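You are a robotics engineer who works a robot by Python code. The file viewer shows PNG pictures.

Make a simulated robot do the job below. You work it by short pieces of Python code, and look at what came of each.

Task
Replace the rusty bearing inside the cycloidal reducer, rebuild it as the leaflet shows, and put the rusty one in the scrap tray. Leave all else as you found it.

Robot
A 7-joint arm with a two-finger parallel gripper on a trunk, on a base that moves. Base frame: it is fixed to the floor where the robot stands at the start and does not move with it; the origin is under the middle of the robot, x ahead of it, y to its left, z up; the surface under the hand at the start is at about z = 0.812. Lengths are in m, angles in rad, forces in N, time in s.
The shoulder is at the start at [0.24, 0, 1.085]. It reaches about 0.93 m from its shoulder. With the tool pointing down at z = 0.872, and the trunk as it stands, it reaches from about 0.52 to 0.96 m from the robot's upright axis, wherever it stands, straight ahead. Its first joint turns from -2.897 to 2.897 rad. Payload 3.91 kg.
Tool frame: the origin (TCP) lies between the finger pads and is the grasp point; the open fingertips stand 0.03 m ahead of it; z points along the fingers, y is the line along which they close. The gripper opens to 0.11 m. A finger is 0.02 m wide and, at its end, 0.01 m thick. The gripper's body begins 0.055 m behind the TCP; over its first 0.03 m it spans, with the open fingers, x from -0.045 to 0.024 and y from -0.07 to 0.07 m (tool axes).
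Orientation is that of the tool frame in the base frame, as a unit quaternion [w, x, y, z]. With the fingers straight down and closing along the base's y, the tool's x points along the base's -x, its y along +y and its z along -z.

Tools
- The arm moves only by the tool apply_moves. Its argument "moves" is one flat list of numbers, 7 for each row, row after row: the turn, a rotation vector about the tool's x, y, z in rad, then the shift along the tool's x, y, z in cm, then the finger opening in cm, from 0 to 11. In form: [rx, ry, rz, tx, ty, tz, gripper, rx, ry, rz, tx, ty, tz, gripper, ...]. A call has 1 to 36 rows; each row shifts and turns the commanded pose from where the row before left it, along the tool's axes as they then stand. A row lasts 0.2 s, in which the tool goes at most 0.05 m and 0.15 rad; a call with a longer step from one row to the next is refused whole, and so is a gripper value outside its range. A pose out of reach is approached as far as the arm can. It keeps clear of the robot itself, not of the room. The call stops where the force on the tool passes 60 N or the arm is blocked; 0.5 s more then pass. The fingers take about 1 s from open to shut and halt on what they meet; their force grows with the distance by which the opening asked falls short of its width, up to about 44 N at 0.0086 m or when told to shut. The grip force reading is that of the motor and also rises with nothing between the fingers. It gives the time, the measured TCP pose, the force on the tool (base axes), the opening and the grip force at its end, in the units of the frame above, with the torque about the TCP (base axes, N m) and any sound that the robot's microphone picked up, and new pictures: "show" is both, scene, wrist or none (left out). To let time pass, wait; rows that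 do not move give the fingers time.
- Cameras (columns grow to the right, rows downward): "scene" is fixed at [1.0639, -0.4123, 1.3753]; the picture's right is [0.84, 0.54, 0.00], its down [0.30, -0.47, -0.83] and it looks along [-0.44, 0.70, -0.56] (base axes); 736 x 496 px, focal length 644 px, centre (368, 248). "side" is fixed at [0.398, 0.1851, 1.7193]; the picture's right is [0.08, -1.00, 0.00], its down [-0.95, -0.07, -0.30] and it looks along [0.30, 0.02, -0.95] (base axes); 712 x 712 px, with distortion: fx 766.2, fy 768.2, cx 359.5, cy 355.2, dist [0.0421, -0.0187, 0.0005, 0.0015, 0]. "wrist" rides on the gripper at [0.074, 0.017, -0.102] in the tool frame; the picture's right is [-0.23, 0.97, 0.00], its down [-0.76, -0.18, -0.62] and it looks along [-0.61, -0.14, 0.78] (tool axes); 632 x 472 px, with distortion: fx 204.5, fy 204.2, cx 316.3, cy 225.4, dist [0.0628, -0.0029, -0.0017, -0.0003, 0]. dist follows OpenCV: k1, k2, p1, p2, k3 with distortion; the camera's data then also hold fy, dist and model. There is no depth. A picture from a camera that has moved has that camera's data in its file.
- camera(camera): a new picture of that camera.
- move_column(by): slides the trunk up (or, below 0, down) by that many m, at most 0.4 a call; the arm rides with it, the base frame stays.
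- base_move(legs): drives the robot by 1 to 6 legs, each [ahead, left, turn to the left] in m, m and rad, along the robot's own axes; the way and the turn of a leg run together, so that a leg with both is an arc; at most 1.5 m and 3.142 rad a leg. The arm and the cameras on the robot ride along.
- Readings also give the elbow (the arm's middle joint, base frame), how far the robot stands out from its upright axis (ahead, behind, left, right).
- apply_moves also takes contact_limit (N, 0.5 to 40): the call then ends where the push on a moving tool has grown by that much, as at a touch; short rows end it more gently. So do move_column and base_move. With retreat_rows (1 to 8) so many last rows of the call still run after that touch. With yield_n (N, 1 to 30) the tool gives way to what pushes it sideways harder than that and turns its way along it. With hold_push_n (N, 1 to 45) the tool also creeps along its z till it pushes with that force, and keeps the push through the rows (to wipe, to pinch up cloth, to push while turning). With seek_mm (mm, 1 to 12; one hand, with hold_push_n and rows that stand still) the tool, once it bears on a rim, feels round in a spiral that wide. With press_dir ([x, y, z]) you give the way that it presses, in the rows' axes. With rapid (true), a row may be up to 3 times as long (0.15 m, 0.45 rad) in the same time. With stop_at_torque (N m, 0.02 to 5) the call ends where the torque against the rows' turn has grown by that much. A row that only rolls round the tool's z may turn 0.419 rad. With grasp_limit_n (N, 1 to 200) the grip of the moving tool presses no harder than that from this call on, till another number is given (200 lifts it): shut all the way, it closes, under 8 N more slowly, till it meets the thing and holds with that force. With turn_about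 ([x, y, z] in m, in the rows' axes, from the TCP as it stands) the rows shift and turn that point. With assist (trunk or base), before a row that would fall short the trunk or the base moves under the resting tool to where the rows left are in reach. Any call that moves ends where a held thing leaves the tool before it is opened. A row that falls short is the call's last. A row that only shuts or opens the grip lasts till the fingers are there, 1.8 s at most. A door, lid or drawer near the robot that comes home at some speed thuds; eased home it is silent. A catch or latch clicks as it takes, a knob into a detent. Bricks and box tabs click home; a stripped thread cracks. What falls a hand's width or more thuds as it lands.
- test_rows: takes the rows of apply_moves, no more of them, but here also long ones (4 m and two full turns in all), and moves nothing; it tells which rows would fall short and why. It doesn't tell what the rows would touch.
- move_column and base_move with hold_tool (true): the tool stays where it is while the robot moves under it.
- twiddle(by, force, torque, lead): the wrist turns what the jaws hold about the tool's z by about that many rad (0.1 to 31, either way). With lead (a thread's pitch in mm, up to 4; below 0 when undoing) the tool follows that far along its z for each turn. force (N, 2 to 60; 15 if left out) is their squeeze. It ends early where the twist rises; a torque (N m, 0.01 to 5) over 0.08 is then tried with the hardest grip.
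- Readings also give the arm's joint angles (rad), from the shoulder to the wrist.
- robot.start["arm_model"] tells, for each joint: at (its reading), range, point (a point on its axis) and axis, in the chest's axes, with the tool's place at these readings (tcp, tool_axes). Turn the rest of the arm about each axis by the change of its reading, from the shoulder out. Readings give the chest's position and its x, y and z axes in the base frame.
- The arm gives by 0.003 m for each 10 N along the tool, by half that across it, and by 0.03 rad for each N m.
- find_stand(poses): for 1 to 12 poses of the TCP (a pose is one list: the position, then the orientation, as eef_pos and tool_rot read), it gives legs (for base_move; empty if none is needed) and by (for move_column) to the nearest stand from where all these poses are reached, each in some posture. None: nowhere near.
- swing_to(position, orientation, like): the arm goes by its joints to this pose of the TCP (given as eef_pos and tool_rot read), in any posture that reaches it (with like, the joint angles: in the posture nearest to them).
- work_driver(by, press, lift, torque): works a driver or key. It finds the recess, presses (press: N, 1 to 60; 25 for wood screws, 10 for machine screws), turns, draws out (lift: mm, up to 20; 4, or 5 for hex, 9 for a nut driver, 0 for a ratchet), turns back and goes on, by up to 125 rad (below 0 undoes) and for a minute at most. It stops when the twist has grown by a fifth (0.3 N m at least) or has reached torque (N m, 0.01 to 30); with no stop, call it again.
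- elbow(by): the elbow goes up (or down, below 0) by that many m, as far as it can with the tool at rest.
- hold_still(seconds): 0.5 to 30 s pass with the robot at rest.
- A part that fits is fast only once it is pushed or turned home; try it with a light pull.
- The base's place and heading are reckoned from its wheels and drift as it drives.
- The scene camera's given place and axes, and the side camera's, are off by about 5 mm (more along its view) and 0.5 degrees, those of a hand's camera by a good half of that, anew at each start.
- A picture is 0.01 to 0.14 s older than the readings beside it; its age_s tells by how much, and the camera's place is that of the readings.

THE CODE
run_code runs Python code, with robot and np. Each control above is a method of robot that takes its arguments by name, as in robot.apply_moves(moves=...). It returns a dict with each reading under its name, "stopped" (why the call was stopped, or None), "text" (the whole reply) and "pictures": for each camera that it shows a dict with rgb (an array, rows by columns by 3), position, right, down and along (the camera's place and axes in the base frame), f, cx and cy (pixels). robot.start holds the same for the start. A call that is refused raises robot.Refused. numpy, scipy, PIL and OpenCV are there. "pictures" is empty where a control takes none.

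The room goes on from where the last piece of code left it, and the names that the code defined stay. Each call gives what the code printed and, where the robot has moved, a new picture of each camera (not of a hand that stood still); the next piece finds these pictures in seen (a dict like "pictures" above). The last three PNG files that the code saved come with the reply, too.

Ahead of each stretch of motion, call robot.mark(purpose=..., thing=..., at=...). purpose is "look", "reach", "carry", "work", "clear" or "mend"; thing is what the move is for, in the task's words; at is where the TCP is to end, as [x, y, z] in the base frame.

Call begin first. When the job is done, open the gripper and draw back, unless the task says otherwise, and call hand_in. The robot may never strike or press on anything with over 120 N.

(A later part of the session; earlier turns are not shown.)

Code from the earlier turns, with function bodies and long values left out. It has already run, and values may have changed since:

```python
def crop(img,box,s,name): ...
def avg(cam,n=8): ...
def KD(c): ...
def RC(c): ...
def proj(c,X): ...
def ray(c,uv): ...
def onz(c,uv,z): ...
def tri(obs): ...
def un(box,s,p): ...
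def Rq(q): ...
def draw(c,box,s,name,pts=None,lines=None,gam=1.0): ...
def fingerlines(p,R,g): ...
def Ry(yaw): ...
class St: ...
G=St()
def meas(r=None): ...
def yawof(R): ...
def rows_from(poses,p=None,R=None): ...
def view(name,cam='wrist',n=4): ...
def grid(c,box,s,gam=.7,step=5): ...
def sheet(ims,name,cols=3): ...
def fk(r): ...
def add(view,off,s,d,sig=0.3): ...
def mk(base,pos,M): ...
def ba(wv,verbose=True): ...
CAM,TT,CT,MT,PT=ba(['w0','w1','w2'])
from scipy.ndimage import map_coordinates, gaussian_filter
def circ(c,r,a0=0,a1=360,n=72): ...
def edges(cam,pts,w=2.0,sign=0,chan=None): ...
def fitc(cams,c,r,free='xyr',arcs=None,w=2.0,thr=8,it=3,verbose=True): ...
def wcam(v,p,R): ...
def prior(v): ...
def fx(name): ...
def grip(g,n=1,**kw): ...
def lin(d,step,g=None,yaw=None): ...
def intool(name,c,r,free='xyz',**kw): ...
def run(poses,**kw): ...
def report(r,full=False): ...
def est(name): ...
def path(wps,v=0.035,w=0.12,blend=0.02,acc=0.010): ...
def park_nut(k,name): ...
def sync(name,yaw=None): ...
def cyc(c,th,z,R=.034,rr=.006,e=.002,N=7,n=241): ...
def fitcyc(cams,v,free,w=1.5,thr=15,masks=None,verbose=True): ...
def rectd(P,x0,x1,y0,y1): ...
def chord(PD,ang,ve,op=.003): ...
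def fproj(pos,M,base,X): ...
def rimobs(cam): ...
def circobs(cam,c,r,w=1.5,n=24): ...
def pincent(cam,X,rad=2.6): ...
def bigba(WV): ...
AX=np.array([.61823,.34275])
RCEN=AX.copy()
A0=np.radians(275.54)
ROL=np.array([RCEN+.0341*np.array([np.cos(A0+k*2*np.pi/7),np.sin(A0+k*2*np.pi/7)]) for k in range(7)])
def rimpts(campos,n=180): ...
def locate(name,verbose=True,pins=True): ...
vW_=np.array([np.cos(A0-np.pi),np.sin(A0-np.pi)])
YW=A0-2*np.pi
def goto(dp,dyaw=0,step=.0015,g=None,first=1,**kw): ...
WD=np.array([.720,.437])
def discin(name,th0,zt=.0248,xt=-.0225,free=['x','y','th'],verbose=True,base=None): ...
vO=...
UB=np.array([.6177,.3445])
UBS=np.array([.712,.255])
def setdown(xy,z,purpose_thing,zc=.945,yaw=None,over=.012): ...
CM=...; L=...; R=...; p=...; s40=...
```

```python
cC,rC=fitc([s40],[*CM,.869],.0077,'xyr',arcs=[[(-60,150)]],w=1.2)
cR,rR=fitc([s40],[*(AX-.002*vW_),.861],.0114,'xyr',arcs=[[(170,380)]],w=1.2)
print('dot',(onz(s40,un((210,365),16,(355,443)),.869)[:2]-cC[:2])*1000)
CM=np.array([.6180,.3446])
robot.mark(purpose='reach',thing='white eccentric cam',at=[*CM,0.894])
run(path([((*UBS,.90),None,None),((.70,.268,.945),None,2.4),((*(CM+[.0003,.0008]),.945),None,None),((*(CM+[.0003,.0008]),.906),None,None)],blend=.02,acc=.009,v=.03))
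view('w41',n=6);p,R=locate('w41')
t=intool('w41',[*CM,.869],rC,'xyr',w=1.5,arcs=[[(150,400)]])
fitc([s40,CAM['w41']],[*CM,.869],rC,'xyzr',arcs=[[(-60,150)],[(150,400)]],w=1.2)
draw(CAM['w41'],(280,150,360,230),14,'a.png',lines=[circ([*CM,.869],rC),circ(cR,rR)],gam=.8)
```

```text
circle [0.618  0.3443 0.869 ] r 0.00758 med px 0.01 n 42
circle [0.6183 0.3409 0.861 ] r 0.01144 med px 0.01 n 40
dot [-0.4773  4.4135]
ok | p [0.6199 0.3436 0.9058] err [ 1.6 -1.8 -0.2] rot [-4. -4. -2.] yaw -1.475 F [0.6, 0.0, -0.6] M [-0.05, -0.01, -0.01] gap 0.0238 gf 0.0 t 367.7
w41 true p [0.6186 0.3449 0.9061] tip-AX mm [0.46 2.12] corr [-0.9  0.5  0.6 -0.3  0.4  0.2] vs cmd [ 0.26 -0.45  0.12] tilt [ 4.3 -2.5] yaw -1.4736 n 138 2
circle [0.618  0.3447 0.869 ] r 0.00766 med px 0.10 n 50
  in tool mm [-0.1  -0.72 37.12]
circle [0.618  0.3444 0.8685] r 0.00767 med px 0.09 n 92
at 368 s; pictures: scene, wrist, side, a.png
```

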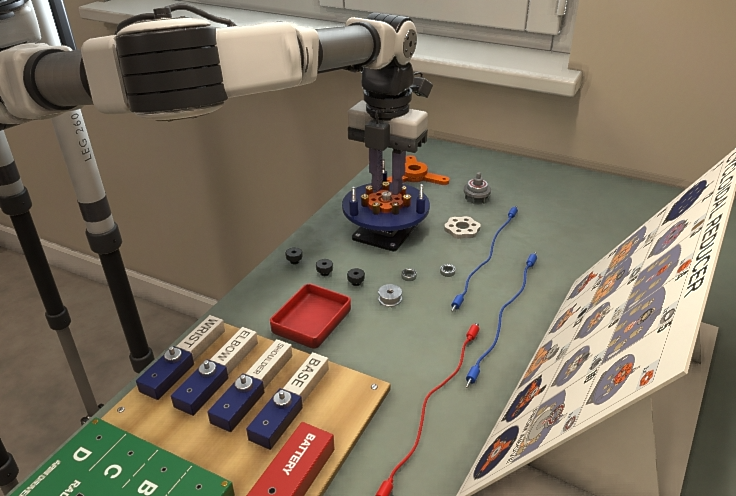

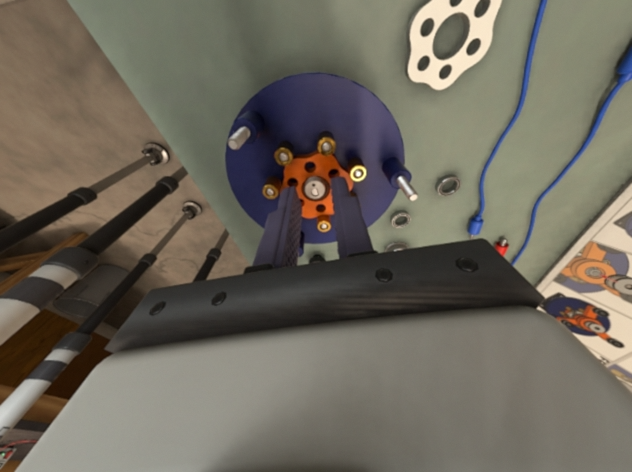

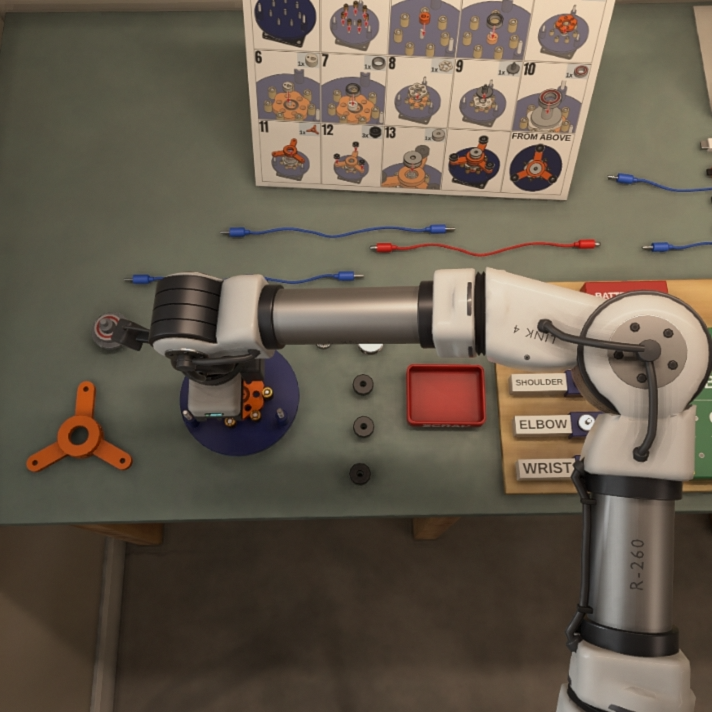

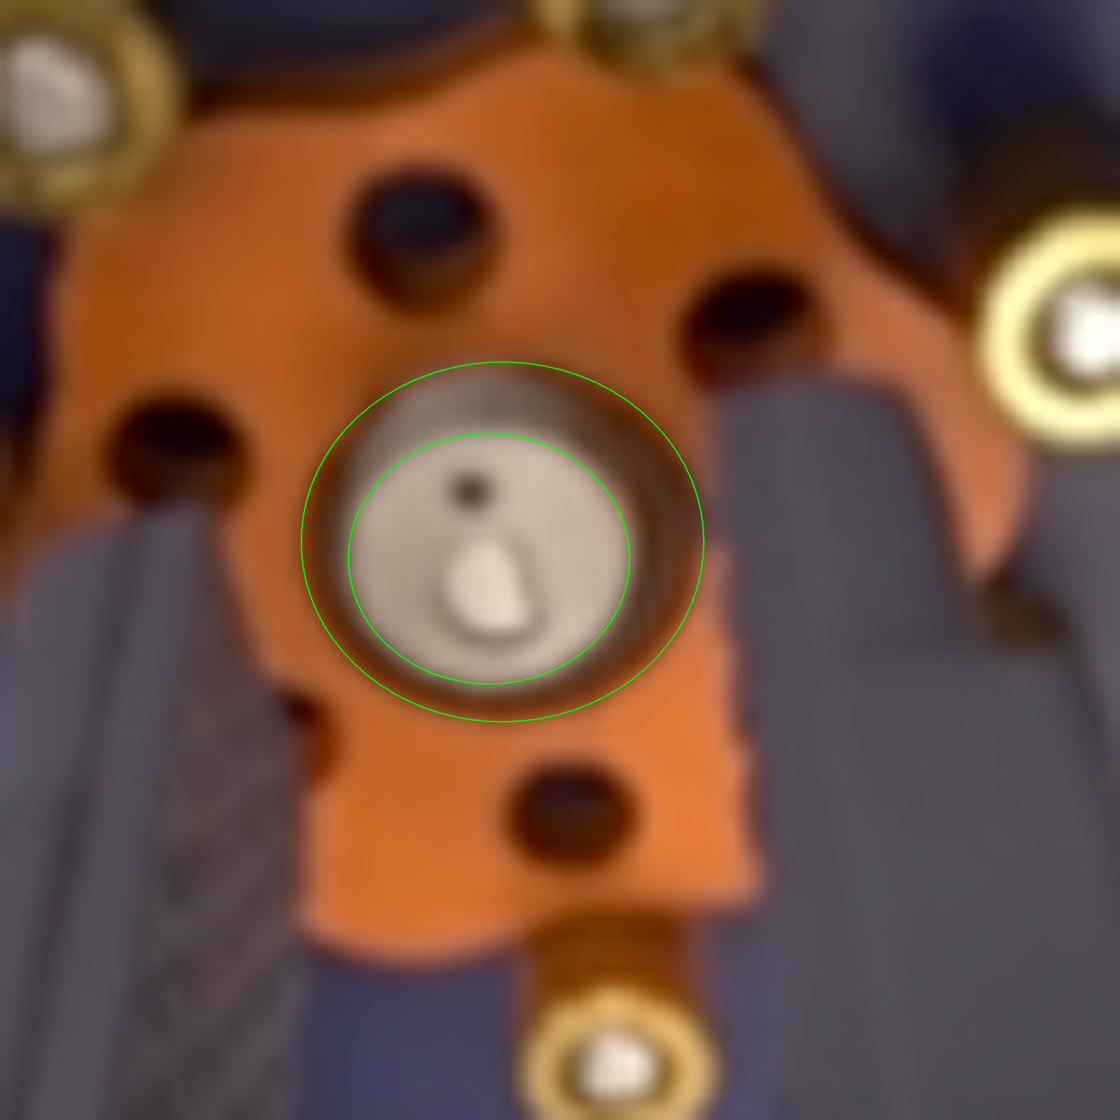

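```python
goto([-.0007,-.0003,-.0118],step=.002,contact_limit=3)
view('w42',n=6);p,R=locate('w42');t=intool('w42',[*CM,.8687],.00765,'xy',w=1.5,arcs=[[(150,400)]])
def darkcent(cam,X,rad=2.2):
    uv=proj(cam,X)[0]; im=-cam['rgb'].astype(float).mean(2)
    for it in range(6):
        yy,xx=np.mgrid[-rad:rad+.01:.2,-rad:rad+.01:.2]; v=map_coordinates(im,[uv[1]+yy,uv[0]+xx],order=3); m=(xx**2+yy**2<=rad**2)
        w=np.clip(v-(v[m].max()+v[m].min())/2,0,None)*m; uv=uv+np.array([(w*xx).sum(),(w*yy).sum()])/w.sum()
    return uv
def camin(name,zt,verbose=True):
    p,R=TT[name]; c,_=fitc([CAM[name]],p+R@[0,0,zt],.00765,'xy',w=2,arcs=[[(170,380)]],verbose=False)
    d=onz(CAM[name],darkcent(CAM[name],c+R@[.0044,0,0]),c[2]); a=np.arctan2(d[1]-c[1],d[0]-c[0])
    print(name,'cam in tool',(R.T@(c-p)*1000).round(2),'world',c.round(4),'dot in tool',(R.T@(d-p)*1000).round(2),'dot angle %.1f'%np.degrees(a),'rel %.1f'%np.degrees(a-yawof(R)-np.pi))
    return c,a
camin('w41',.0374);camin('w42',p[2]-.8687)
if not G.last['stopped'] and abs(t[1])<.0004:
    robot.mark(purpose='work',thing='white eccentric cam',at=[*CM,0.908])
    grip(0,grasp_limit_n=18)
    view('w43',n=6);p,R=locate('w43');ZC=p[2]-.8687;camin('w43',ZC)
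    goto([0,0,.014],step=.002,contact_limit=20)
    view('w44',n=6);p,R=locate('w44');camin('w44',ZC);view('c44','scene')
    sheet([draw(CAM[n],(280,160,360,240),10,None,gam=.8) for n in ['w43','w44']],'a.png',2)
```

```text
ok | p [0.6187 0.3447 0.894 ] err [ 1.1 -0.4 -0.2] rot [-4. -4. -2.] yaw -1.475 F [0.1, 0.7, 0.4] M [0.02, 0.01, -0.01] gap 0.0238 gf 0.1 t 369.3
w42 true p [0.6178 0.3443 0.894 ] tip-AX mm [-0.31  1.44] corr [-0.5  0.3  0.1 -0.2  0.5  0.2] vs cmd [ 0.21 -0.84 -0.22] tilt [ 3.5 -2.1] yaw -1.4742 n 135 2
circle [0.618  0.3444 0.8687] r 0.00765 med px 0.09 n 50
  in tool mm [ 0.21  0.11 25.28]
w41 cam in tool [-0.31 -0.77 37.4 ] world [0.618  0.3445 0.8687] dot in tool [ 3.98 -0.75 37.39] dot angle 95.4 rel -0.2
w42 cam in tool [ 0.2   0.12 25.28] world [0.618  0.3444 0.8687] dot in tool [ 4.55  0.11 25.26] dot angle 95.6 rel 0.1
ok | p [0.6187 0.3448 0.8942] err [ 1.1 -0.3  0. ] rot [-4. -4. -2.] yaw -1.475 F [0.0, 0.1, 0.0] M [-0.03, -0.02, -0.04] gap 0.0142 gf 17.2 t 370.7
    ['mean force: [0.05, 0.07, 0.12]']
w43 true p [0.6177 0.3443 0.8934] tip-AX mm [-0.41  1.49] corr [-0.6  0.2 -0.7 -0.4  0.6  0.1] vs cmd [ 0.11 -0.79 -0.77] tilt [ 3.4 -2.1] yaw -1.4742 n 137 1
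w43 cam in tool [ 0.05  0.12 24.73] world [0.6179 0.3443 0.8687] dot in tool [ 4.39 -0.06 24.72] dot angle 97.9 rel 2.4
ok | p [0.6189 0.3442 0.9075] err [ 1.3 -0.9 -0.7] rot [-4. -4. -2.] yaw -1.475 F [1.2, -0.6, -0.1] M [0.02, -0.01, 0.03] gap 0.0142 gf 16.2 t 372.5
w44 true p [0.6179 0.3441 0.9072] tip-AX mm [-0.2   1.36] corr [-0.8  0.1 -0.4  0.4  0.3  0. ] vs cmd [ 0.33 -0.97 -1.02] tilt [ 3.4 -0.8] yaw -1.4740 n 141 2
w44 cam in tool [ 0.23  0.08 24.73] world [0.6181 0.3443 0.8825] dot in tool [ 4.4  -0.05 24.72] dot angle 97.4 rel 1.9
at 373 s; pictures: scene, wrist, side, a.png
```

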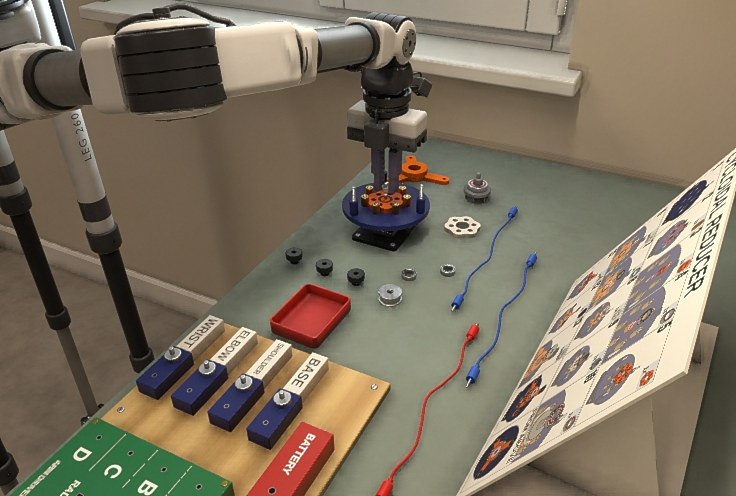

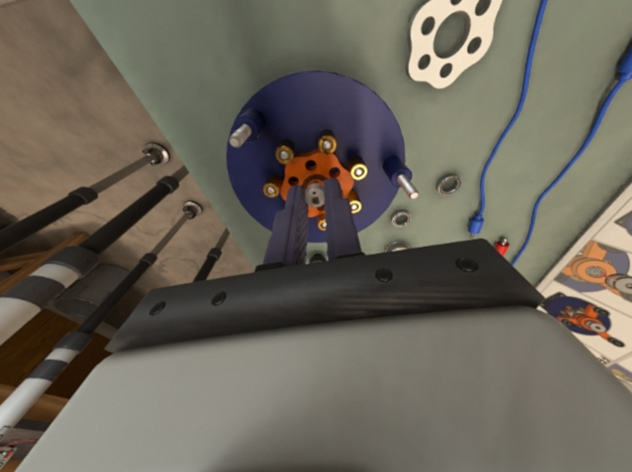

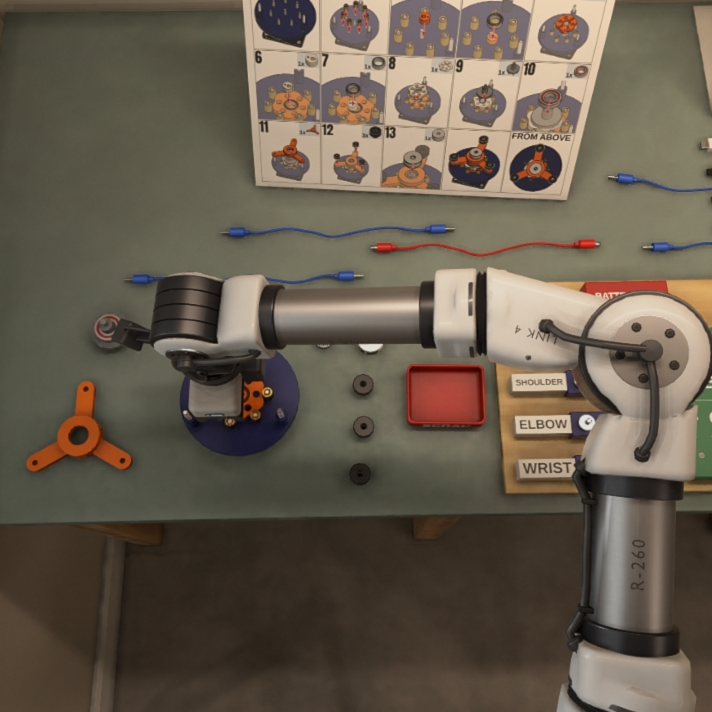

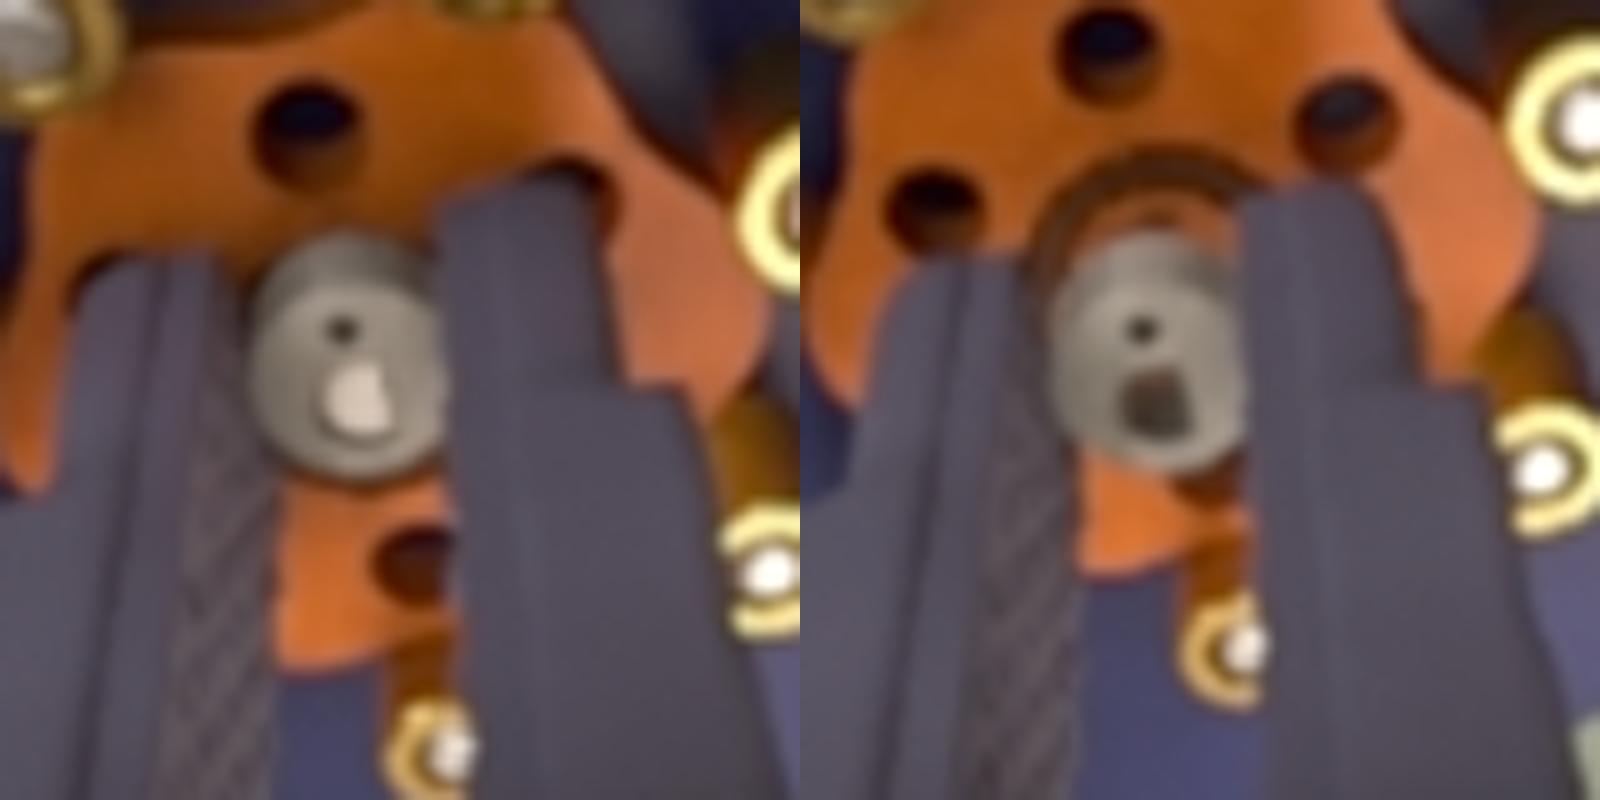

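```python
CMS=np.array([.757,.245])
if setdown(CMS,.832,'white eccentric cam'):
    CMZ=G.p[2]
    view('w45',n=6);est('w45');camin('w45',ZC)
    robot.mark(purpose='clear',thing='white eccentric cam',at=[*CMS,0.87])
    grip(2.3)
    view('w46',n=6);p,R=est('w46');camin('w46',ZC)
    view('s46','side',8);view('c46','scene',8)
    s46=fx('s46')
    draw(s46,(210,365,270,425),16,'a.png',gam=.8)
    vO,PO=fitcyc([s46],vO,['x','y','th'],thr=10)
    POf=cyc([vO['x'],vO['y']],vO['th'],.861,rr=.0063,n=2401)
    AO=A0-np.pi/7
    for ve in (.0138,.014,.0145): print(ve,[tuple(map(float,o)) for o in chord(POf,AO,ve)])
```

```text
ok | p [0.7559 0.2436 0.8377] err [-1.1 -1.4 -0.3] rot [-4. -4. -2.] yaw -1.475 F [0.0, -0.4, 0.4] M [0.03, 0.02, 0.02] gap 0.0142 gf 16.5 t 375.6
STOP | p [0.7571 0.2439 0.8323] err [ 0.1 -1.1  0. ] rot [-4. -4. -2.] yaw -1.475 F [-0.3, -0.7, -0.1] M [0.03, 0.0, 0.02] gap 0.0142 gf 16.2 t 377.8
    ["stopped in row 8: the force on the tool changed by as much as was asked; the commanded pose now lies on the row's line, as far along as the tool got"]
w45 cam in tool [ 0.44  0.1  24.73] world [0.7575 0.2436 0.8072] dot in tool [ 4.44 -0.07 24.72] dot angle 98.1 rel 2.5
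ok | p [0.757  0.2438 0.8322] err [ 0.  -1.2 -0.1] rot [-4. -4. -2.] yaw -1.475 F [-0.2, 0.1, 0.1] M [-0.01, 0.0, -0.01] gap 0.0233 gf 0.0 t 378.6
    ['mean force: [0.06, 0.02, 0.08]']
w46 cam in tool [ 0.36 -0.15 24.73] world [0.7572 0.2434 0.8071] dot in tool [ 4.45 -0.03 24.72] dot angle 93.8 rel -1.7
{'x': 0.61826, 'y': 0.34079, 'z': 0.86106, 'th': 65.41083, 'rr': 0.0063, 'e': 0.002} med 0.1 225
0.0138 [(27.1, 7.8, 0.2, 33.5), (-26.4, 21.1, 0.2, 27.2)]
0.014 [(27.0, 8.9, 0.4, 33.4), (-26.3, 22.3, 0.4, 27.0)]
0.0145 [(26.9, 11.5, 0.9, 33.0), (-26.2, 24.8, 0.9, 26.5)]
at 379 s; pictures: scene, wrist, side, a.png
```

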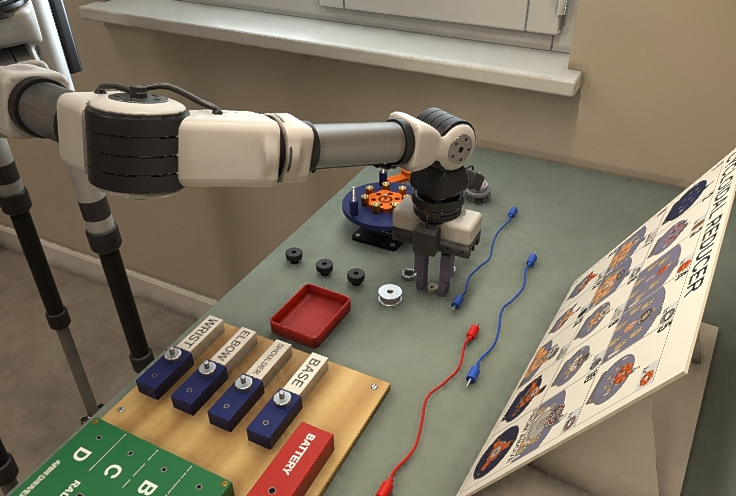

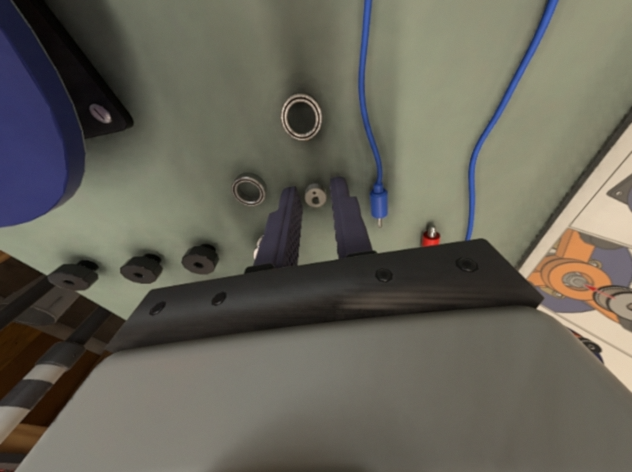

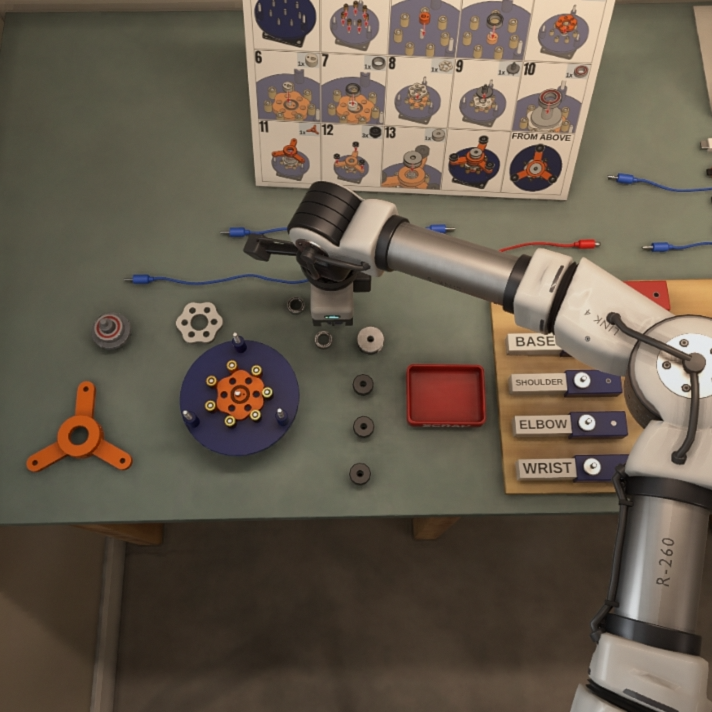

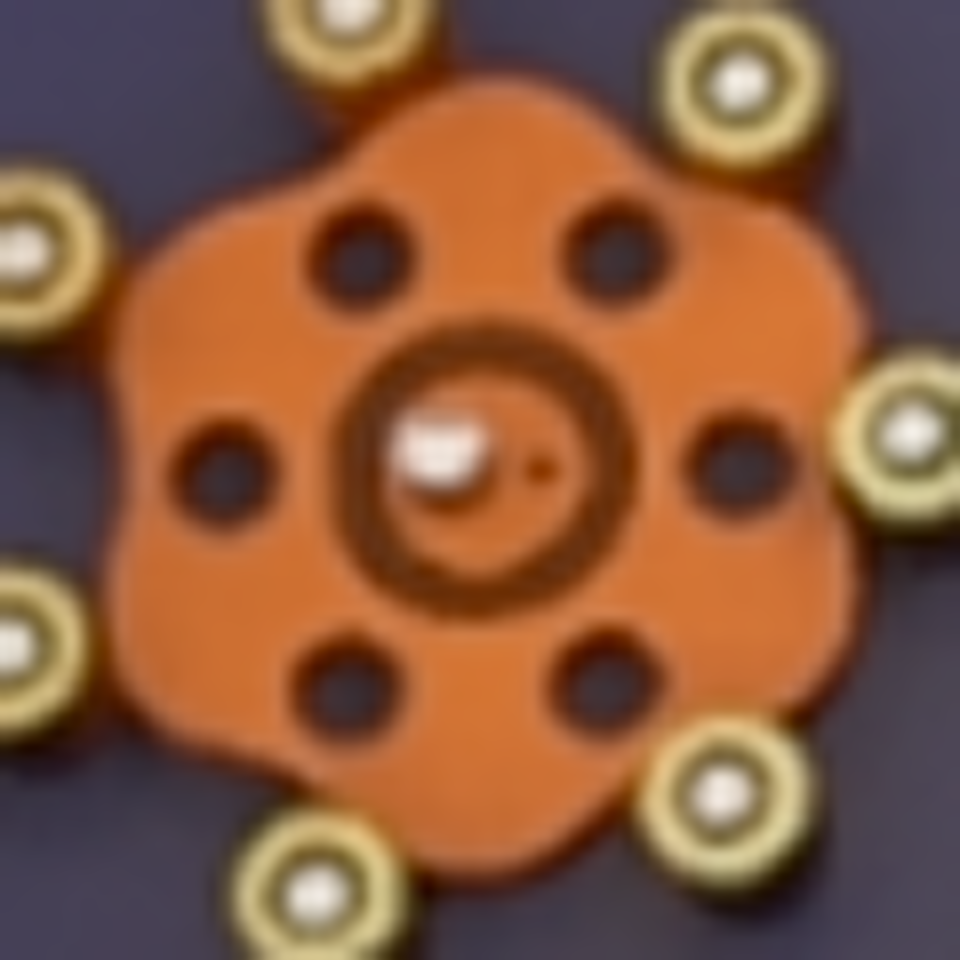

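```python
vO_=np.array([np.cos(AO),np.sin(AO)]);uO_=np.array([-vO_[1],vO_[0]]);YO=AO-2*np.pi
TO=RCEN+.0242*vO_+.0003*uO_
G.p=G.p+[0,-.0007,-.0003]
robot.mark(purpose='reach',thing='orange cycloidal disc',at=[*TO,0.8857])
run(path([((*G.p[:2],.90),None,None),((.74,.26,.945),YW-.1,6.0),((*TO,.945),YO,None),((*TO,.906),YO,None)],blend=.02,acc=.009,v=.03))
view('w47',n=6);p,R=locate('w47')
def vu(name):
    p,R=TT[name];tip=(p+R@[0,0,.03])[:2]-RCEN; print('v %.2f u %.2f dyaw %.4f z %.4f'%(tip@vO_*1000,tip@uO_*1000,yawof(R)-YO,p[2])); return tip
vu('w47')
v_,P_=fitcyc([CAM['w47']],vO,['x','y','th'],thr=10)
L=[P_]+[circ([*r,.869],.006) for r in ROL]+fingerlines(p,R,G.last['finger_gap'])
draw(CAM['w47'],(235,100,395,230),9,'a.png',lines=L,gam=.8)
```

```text
ok | p [0.6097 0.3198 0.9045] err [-0.5 -0.1 -1.5] rot [-1.  2. -1.] yaw -1.923 F [0.0, -1.0, -0.1] M [0.01, 0.03, -0.01] gap 0.0599 gf 0.0 t 381.6
w47 true p [0.6101 0.3202 0.9062] tip-AX mm [ -8.16 -22.59] corr [ 0.8  0.8  1.6 -0.2 -0.   0.1] vs cmd [-0.08  0.28  0.18] tilt [-0.4 -1.7] yaw -1.9228 n 138 3
v 24.02 u 0.13 dyaw 0.0001 z 0.9062
{'x': 0.61821, 'y': 0.34081, 'z': 0.86106, 'th': 65.39899, 'rr': 0.0063, 'e': 0.002} med 0.1 234
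at 382 s; pictures: scene, wrist, side, a.png
```

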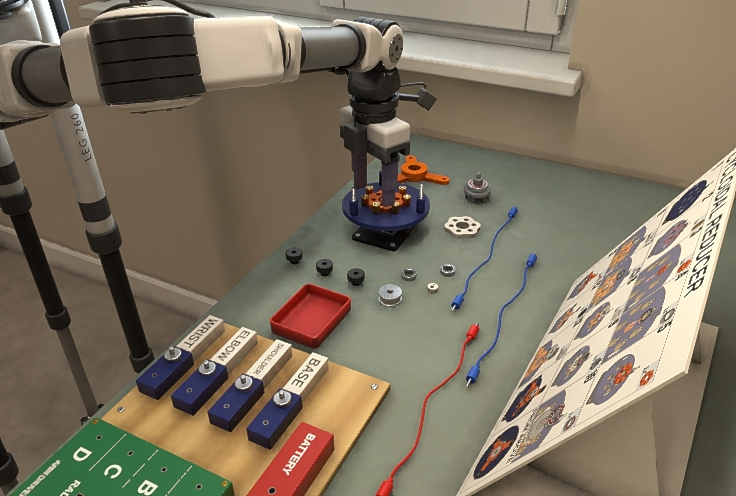

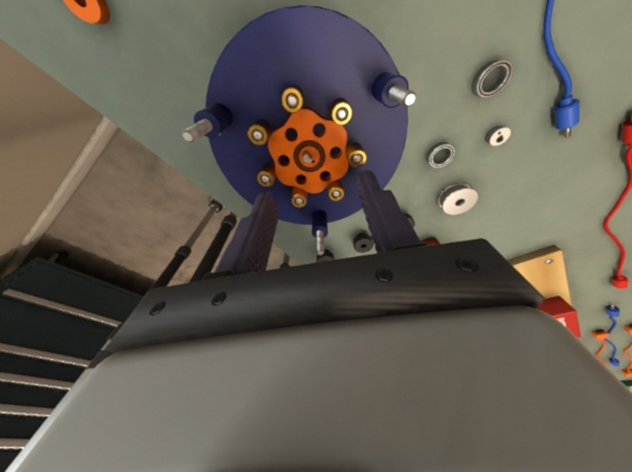

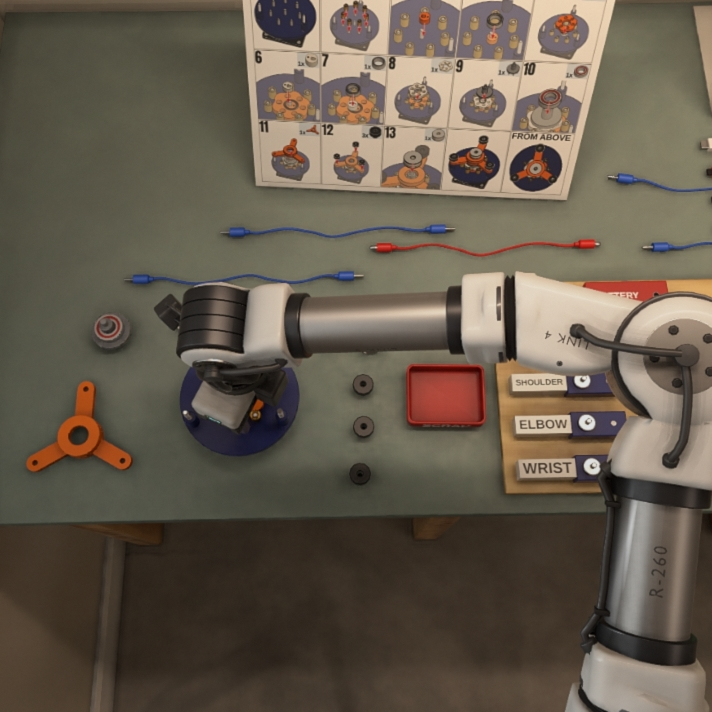

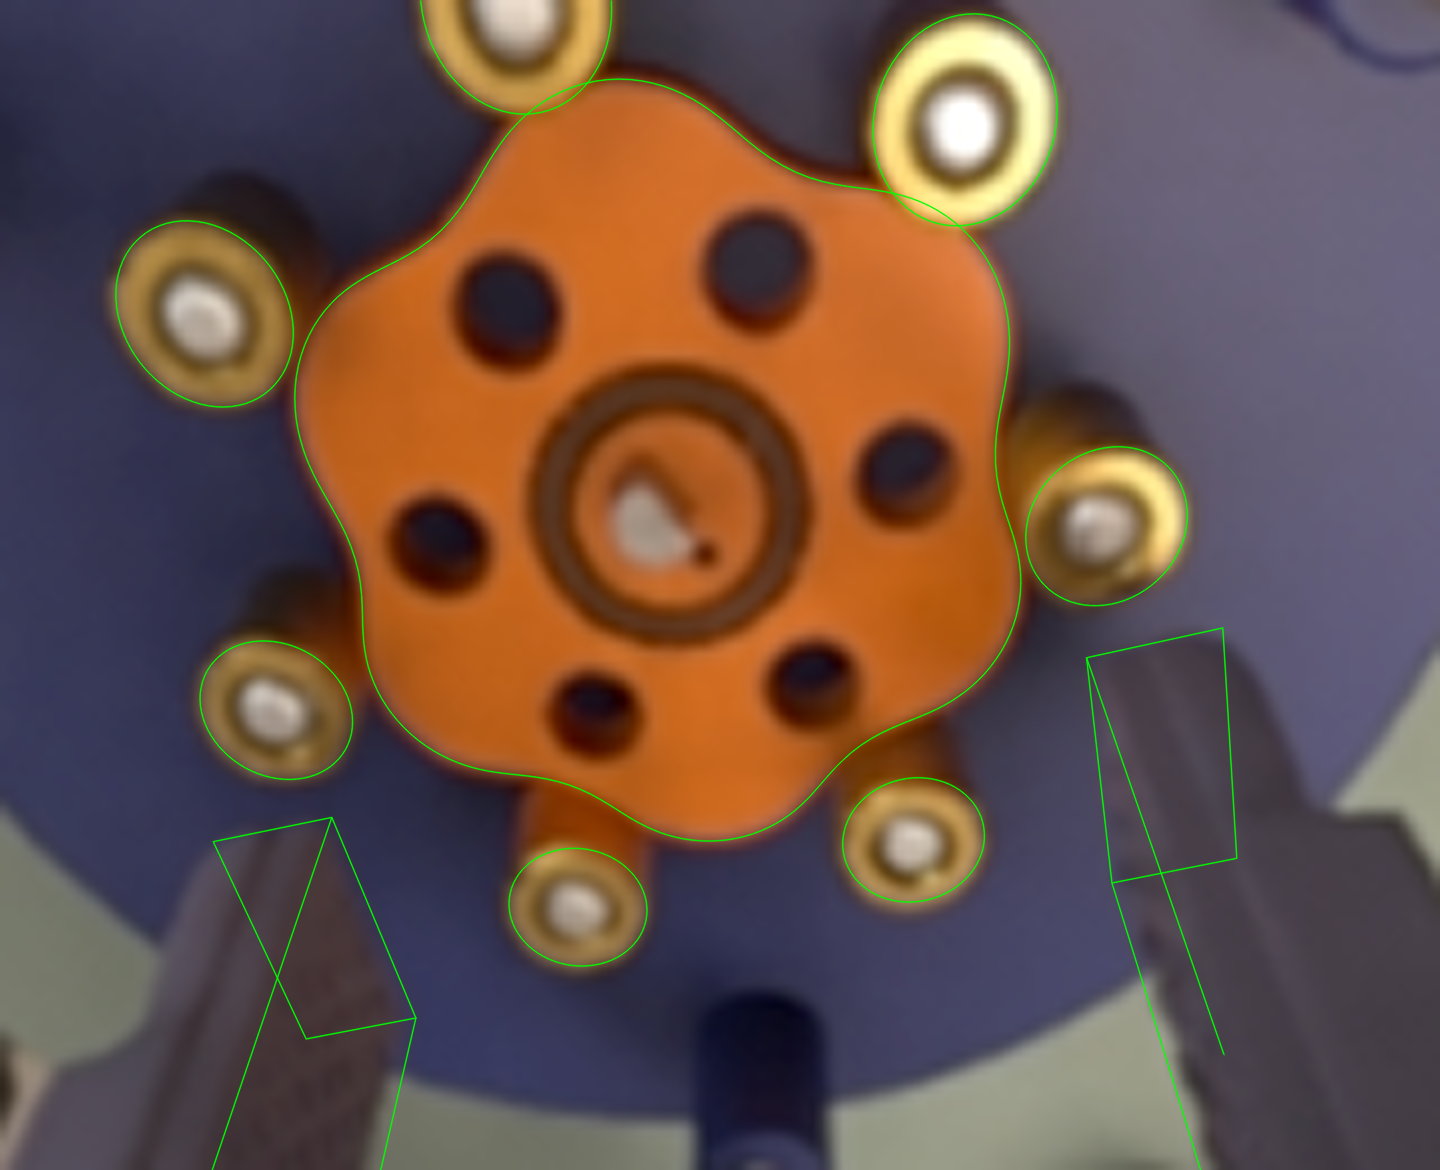

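```python
d=.00015*vO_+.00015*uO_
goto([*d,-.0202],step=.002,contact_limit=2.5)
view('w48',n=6);p,R=locate('w48');vu('w48')
if not G.last['stopped']:
    robot.mark(purpose='work',thing='orange cycloidal disc',at=[*TO,0.908])
    grip(0,grasp_limit_n=22)
    view('w49',n=6);p,R=locate('w49');vu('w49');ZO=p[2]-.861
    discin('w49',vO['th'],zt=ZO,xt=.0224,base=vO)
    goto([0,0,.022],step=.0016,contact_limit=12)
    view('w50',n=6);p,R=locate('w50');vu('w50');view('c50','scene')
    discin('w50',vO['th'],zt=ZO,xt=.0224,base=vO)
    sheet([draw(CAM[n],(245,105,385,225),6,None,gam=.8) for n in ['w49','w50']],'a.png',2)
    draw(fx('c50'),(350,160,425,225),14,'b.png',gam=.8)
```

```text
ok | p [0.6104 0.3209 0.8853] err [ 0.1  1.2 -0.5] rot [-1.  2. -1.] yaw -1.923 F [0.6, -0.5, 0.1] M [-0.01, 0.03, -0.01] gap 0.0599 gf 0.1 t 384.2
w48 true p [0.6104 0.3207 0.8855] tip-AX mm [ -7.84 -22.13] corr [-0.  -0.1  0.1 -0.1 -0.5 -0. ] vs cmd [ 0.15  0.94 -0.34] tilt [-0.6 -2. ] yaw -1.9225 n 120 3
v 23.48 u 0.27 dyaw 0.0004 z 0.8855
ok | p [0.6103 0.3209 0.8852] err [ 0.   1.2 -0.6] rot [-3.  0.  1.] yaw -1.922 F [-0.5, 0.2, 0.3] M [-0.01, -0.01, 0.03] gap 0.0518 gf 19.9 t 385.2
    ['mean force: [-0.01, -0.23, -0.12]']
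w49 true p [0.6103 0.3206 0.8849] tip-AX mm [ -7.92 -22.18] corr [-0.  -0.2 -0.4  0.2 -0.4 -0.2] vs cmd [ 0.06  0.91 -0.94] tilt [-0.1 -2.6] yaw -1.9219 n 119 3
v 23.55 u 0.21 dyaw 0.0010 z 0.8849
w49 disc in tool mm [21.67  0.21 23.86] th-yaw 175.59 world [0.618  0.3409 0.8609] th 65.48
ok | p [0.612  0.32   0.9063] err [ 1.7  0.3 -1.5] rot [-3.  0.  1.] yaw -1.922 F [-0.2, -0.5, -0.2] M [-0.01, 0.0, 0.0] gap 0.0518 gf 19.5 t 388.3
w50 true p [0.6105 0.3201 0.9066] tip-AX mm [ -7.71 -22.77] corr [-0.3  0.3 -0.3 -0.1  0.  -0.1] vs cmd [ 0.28  0.33 -1.18] tilt [-0.5 -3. ] yaw -1.9215 n 136 2
v 24.03 u 0.61 dyaw 0.0014 z 0.9066
w50 disc in tool mm [21.62  0.21 23.86] th-yaw 175.60 world [0.6181 0.3402 0.8827] th 65.51
at 388 s; pictures: scene, wrist, side, a.png, b.png
```

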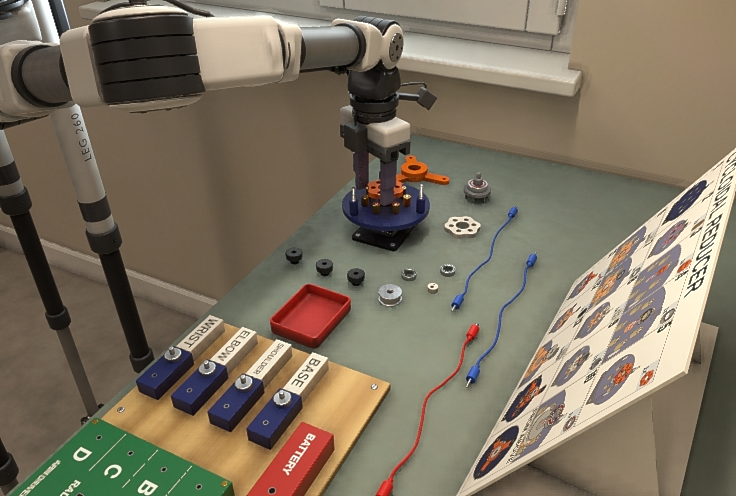

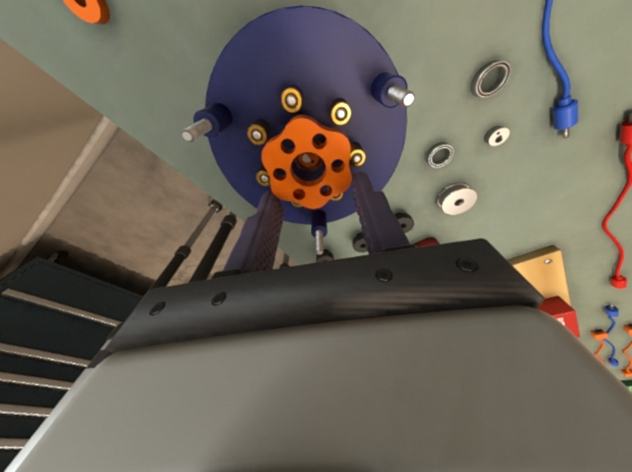

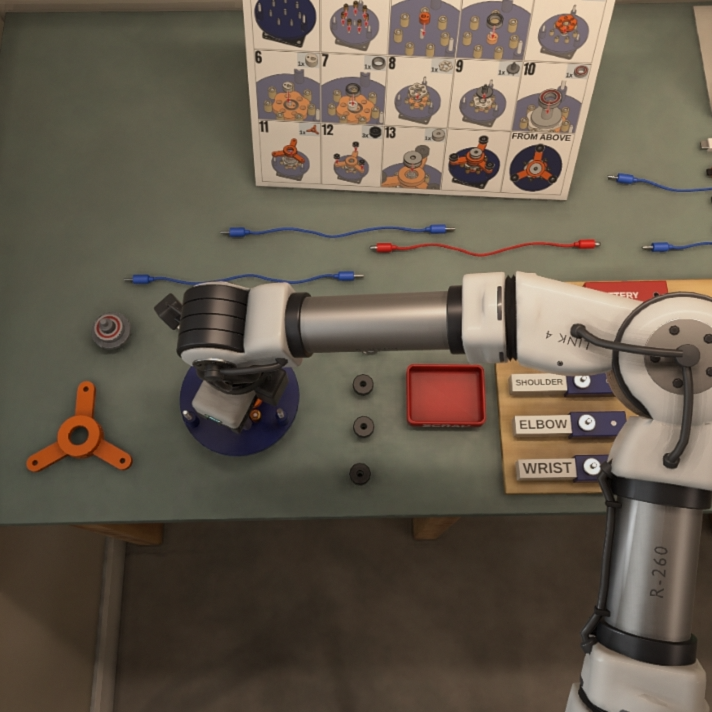

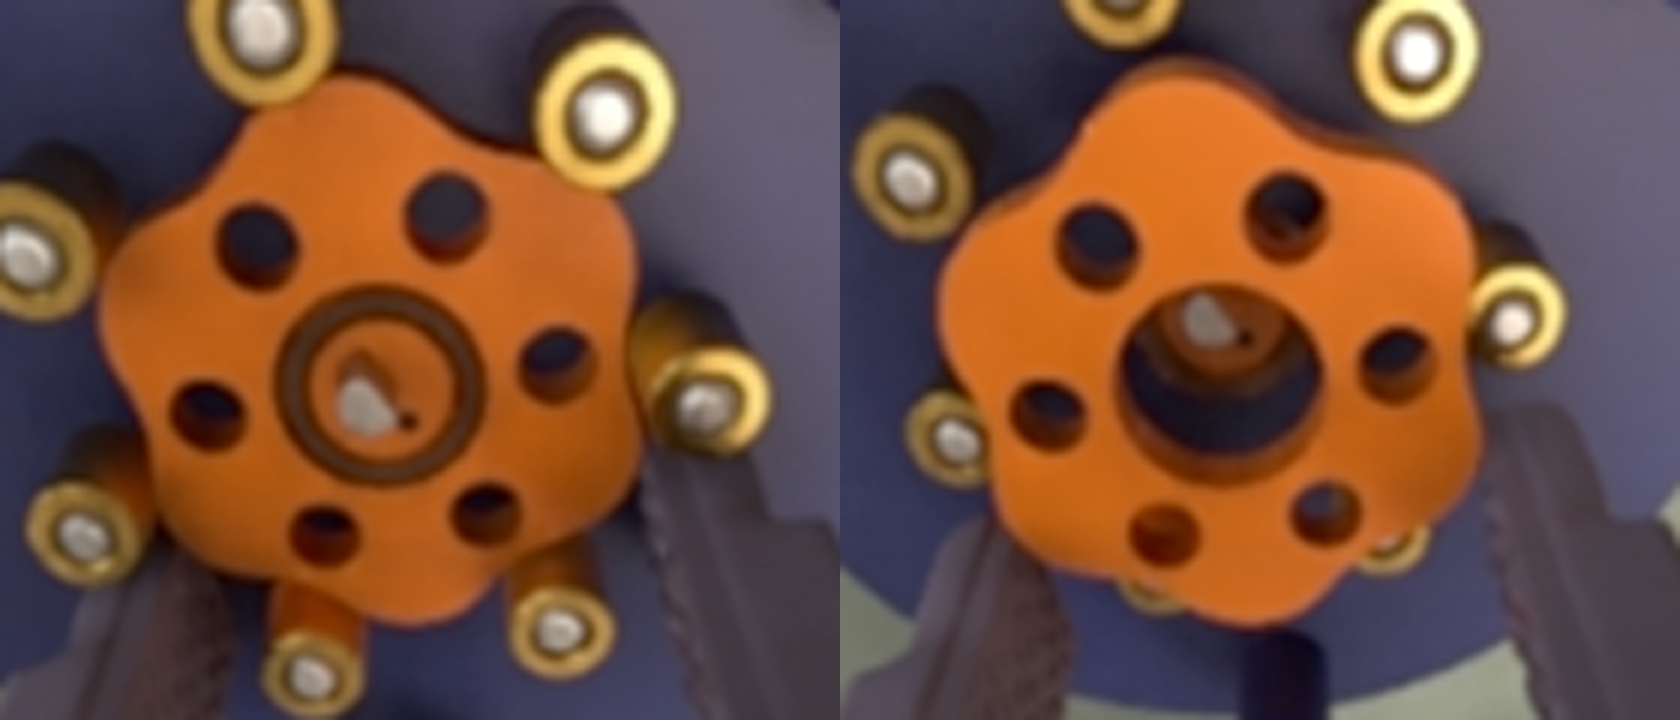

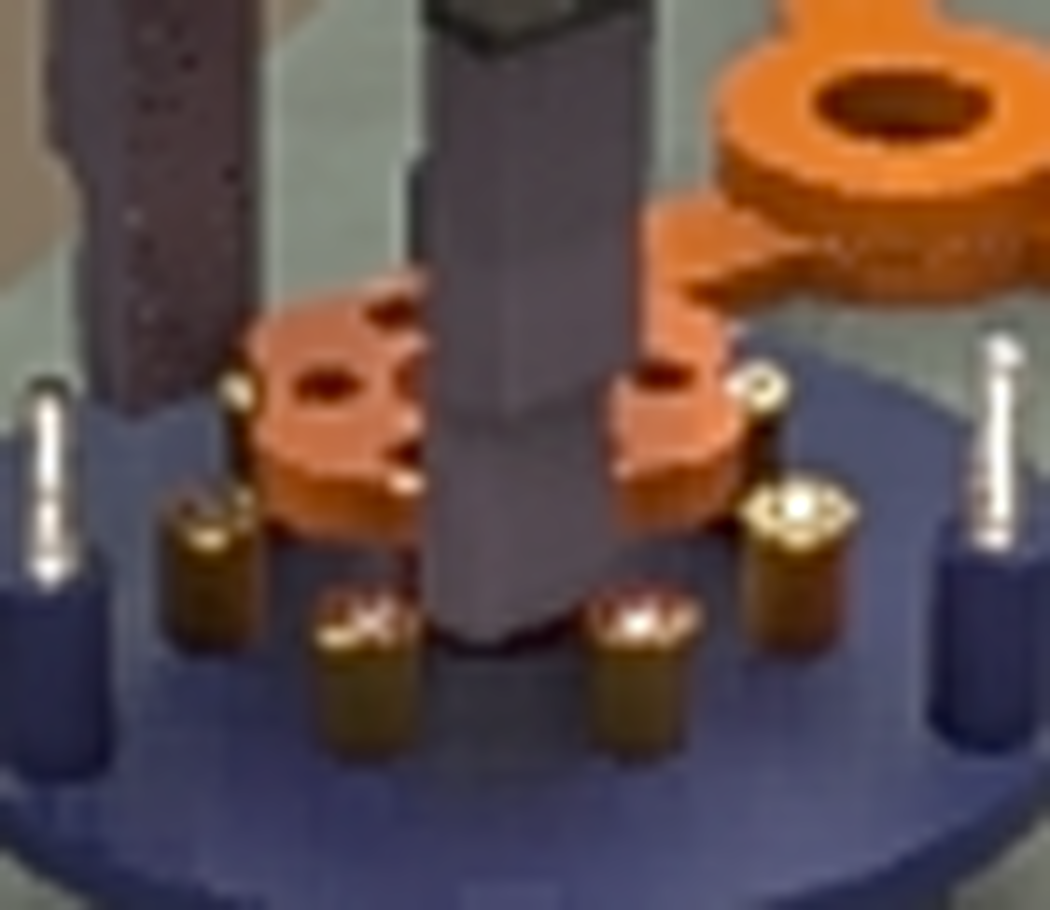

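```python
OD=np.array([.6275,.4547])
if setdown(OD,.8308,'orange cycloidal disc',zc=.948):
    ODZ=G.p[2]
    view('w51',n=6);est('w51');discin('w51',vO['th'],zt=ZO,xt=.0216,base=vO)
    robot.mark(purpose='clear',thing='orange cycloidal disc',at=[*OD,0.87])
    grip(6.2)
    view('w52',n=6);p,R=est('w52');discin('w52',vO['th'],zt=ZO,xt=.0216,base=vO)
    view('s52','side',8);view('c52','scene',8)
    LB=np.array([.6183,.3409])
    robot.mark(purpose='reach',thing='rusty bearing',at=[*LB,0.886])
    run(path([((*OD,.90),None,None),((OD[0],OD[1]-.012,.945),YO+.08,2.8),((*LB,.945),YW,None),((*LB,.906),YW,None)],blend=.02,acc=.009,v=.03))
    view('w53',n=6);p,R=locate('w53')
    t=intool('w53',[*LB,.861],.0111,'xy',w=1.5,arcs=[[(170,380)]],thr=5)
    fitc([CAM['w53']],[*LB,.861],.0076,'xyr',w=1.2)
    draw(CAM['w53'],(275,140,365,230),12,'a.png',lines=[circ([*LB,.861],.0111)],gam=.7)
    draw(fx('c52'),(355,170,420,225),16,'b.png',gam=.8)
```

```text
ok | p [0.6289 0.4552 0.8364] err [ 1.4  0.5 -0.4] rot [-3.  0.  1.] yaw -1.922 F [-0.5, -0.6, -0.8] M [-0.01, -0.01, -0.05] gap 0.0518 gf 20.1 t 391.2
STOP | p [0.6289 0.4551 0.8312] err [ 1.4  0.4 -0. ] rot [-3.  0.  1.] yaw -1.922 F [-0.5, 0.0, 0.5] M [0.01, 0.03, -0.01] gap 0.0518 gf 20.3 t 393.2
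    ["stopped in row 7: the force on the tool changed by as much as was asked; the commanded pose now lies on the row's line, as far along as the tool got"]
w51 disc in tool mm [21.65  0.22 23.86] th-yaw 175.59 world [0.6363 0.4746 0.8074] th 65.48
ok | p [0.6289 0.4551 0.8312] err [ 1.4  0.4 -0. ] rot [-3.  0.  1.] yaw -1.922 F [-0.3, 0.1, 1.0] M [0.02, 0.0, 0.03] gap 0.0618 gf 0.1 t 393.9
    ['mean force: [0.07, -0.14, 0.04]']
w52 disc in tool mm [21.66  0.21 23.86] th-yaw 175.56 world [0.6362 0.4746 0.8074] th 65.45
ok | p [0.6196 0.3412 0.9059] err [ 1.3  0.3 -0.1] rot [ 3.  3. -5.] yaw -1.479 F [-0.2, -0.1, 0.5] M [-0.02, 0.02, 0.0] gap 0.0279 gf 0.2 t 396.7
w53 true p [0.6188 0.3408 0.9054] tip-AX mm [ 0.45 -1.85] corr [-0.4 -0.3  0.   0.2  0.4  0.1] vs cmd [ 0.48 -0.07 -0.58] tilt [-3.   2.1] yaw -1.4785 n 137 3
circle [0.6186 0.341  0.861 ] r 0.01110 med px 0.19 n 32
  in tool mm [ 0.11  0.   44.42]
circle [0.6182 0.3407 0.861 ] r 0.00747 med px 0.10 n 72
at 397 s; pictures: scene, wrist, side, a.png, b.png
```

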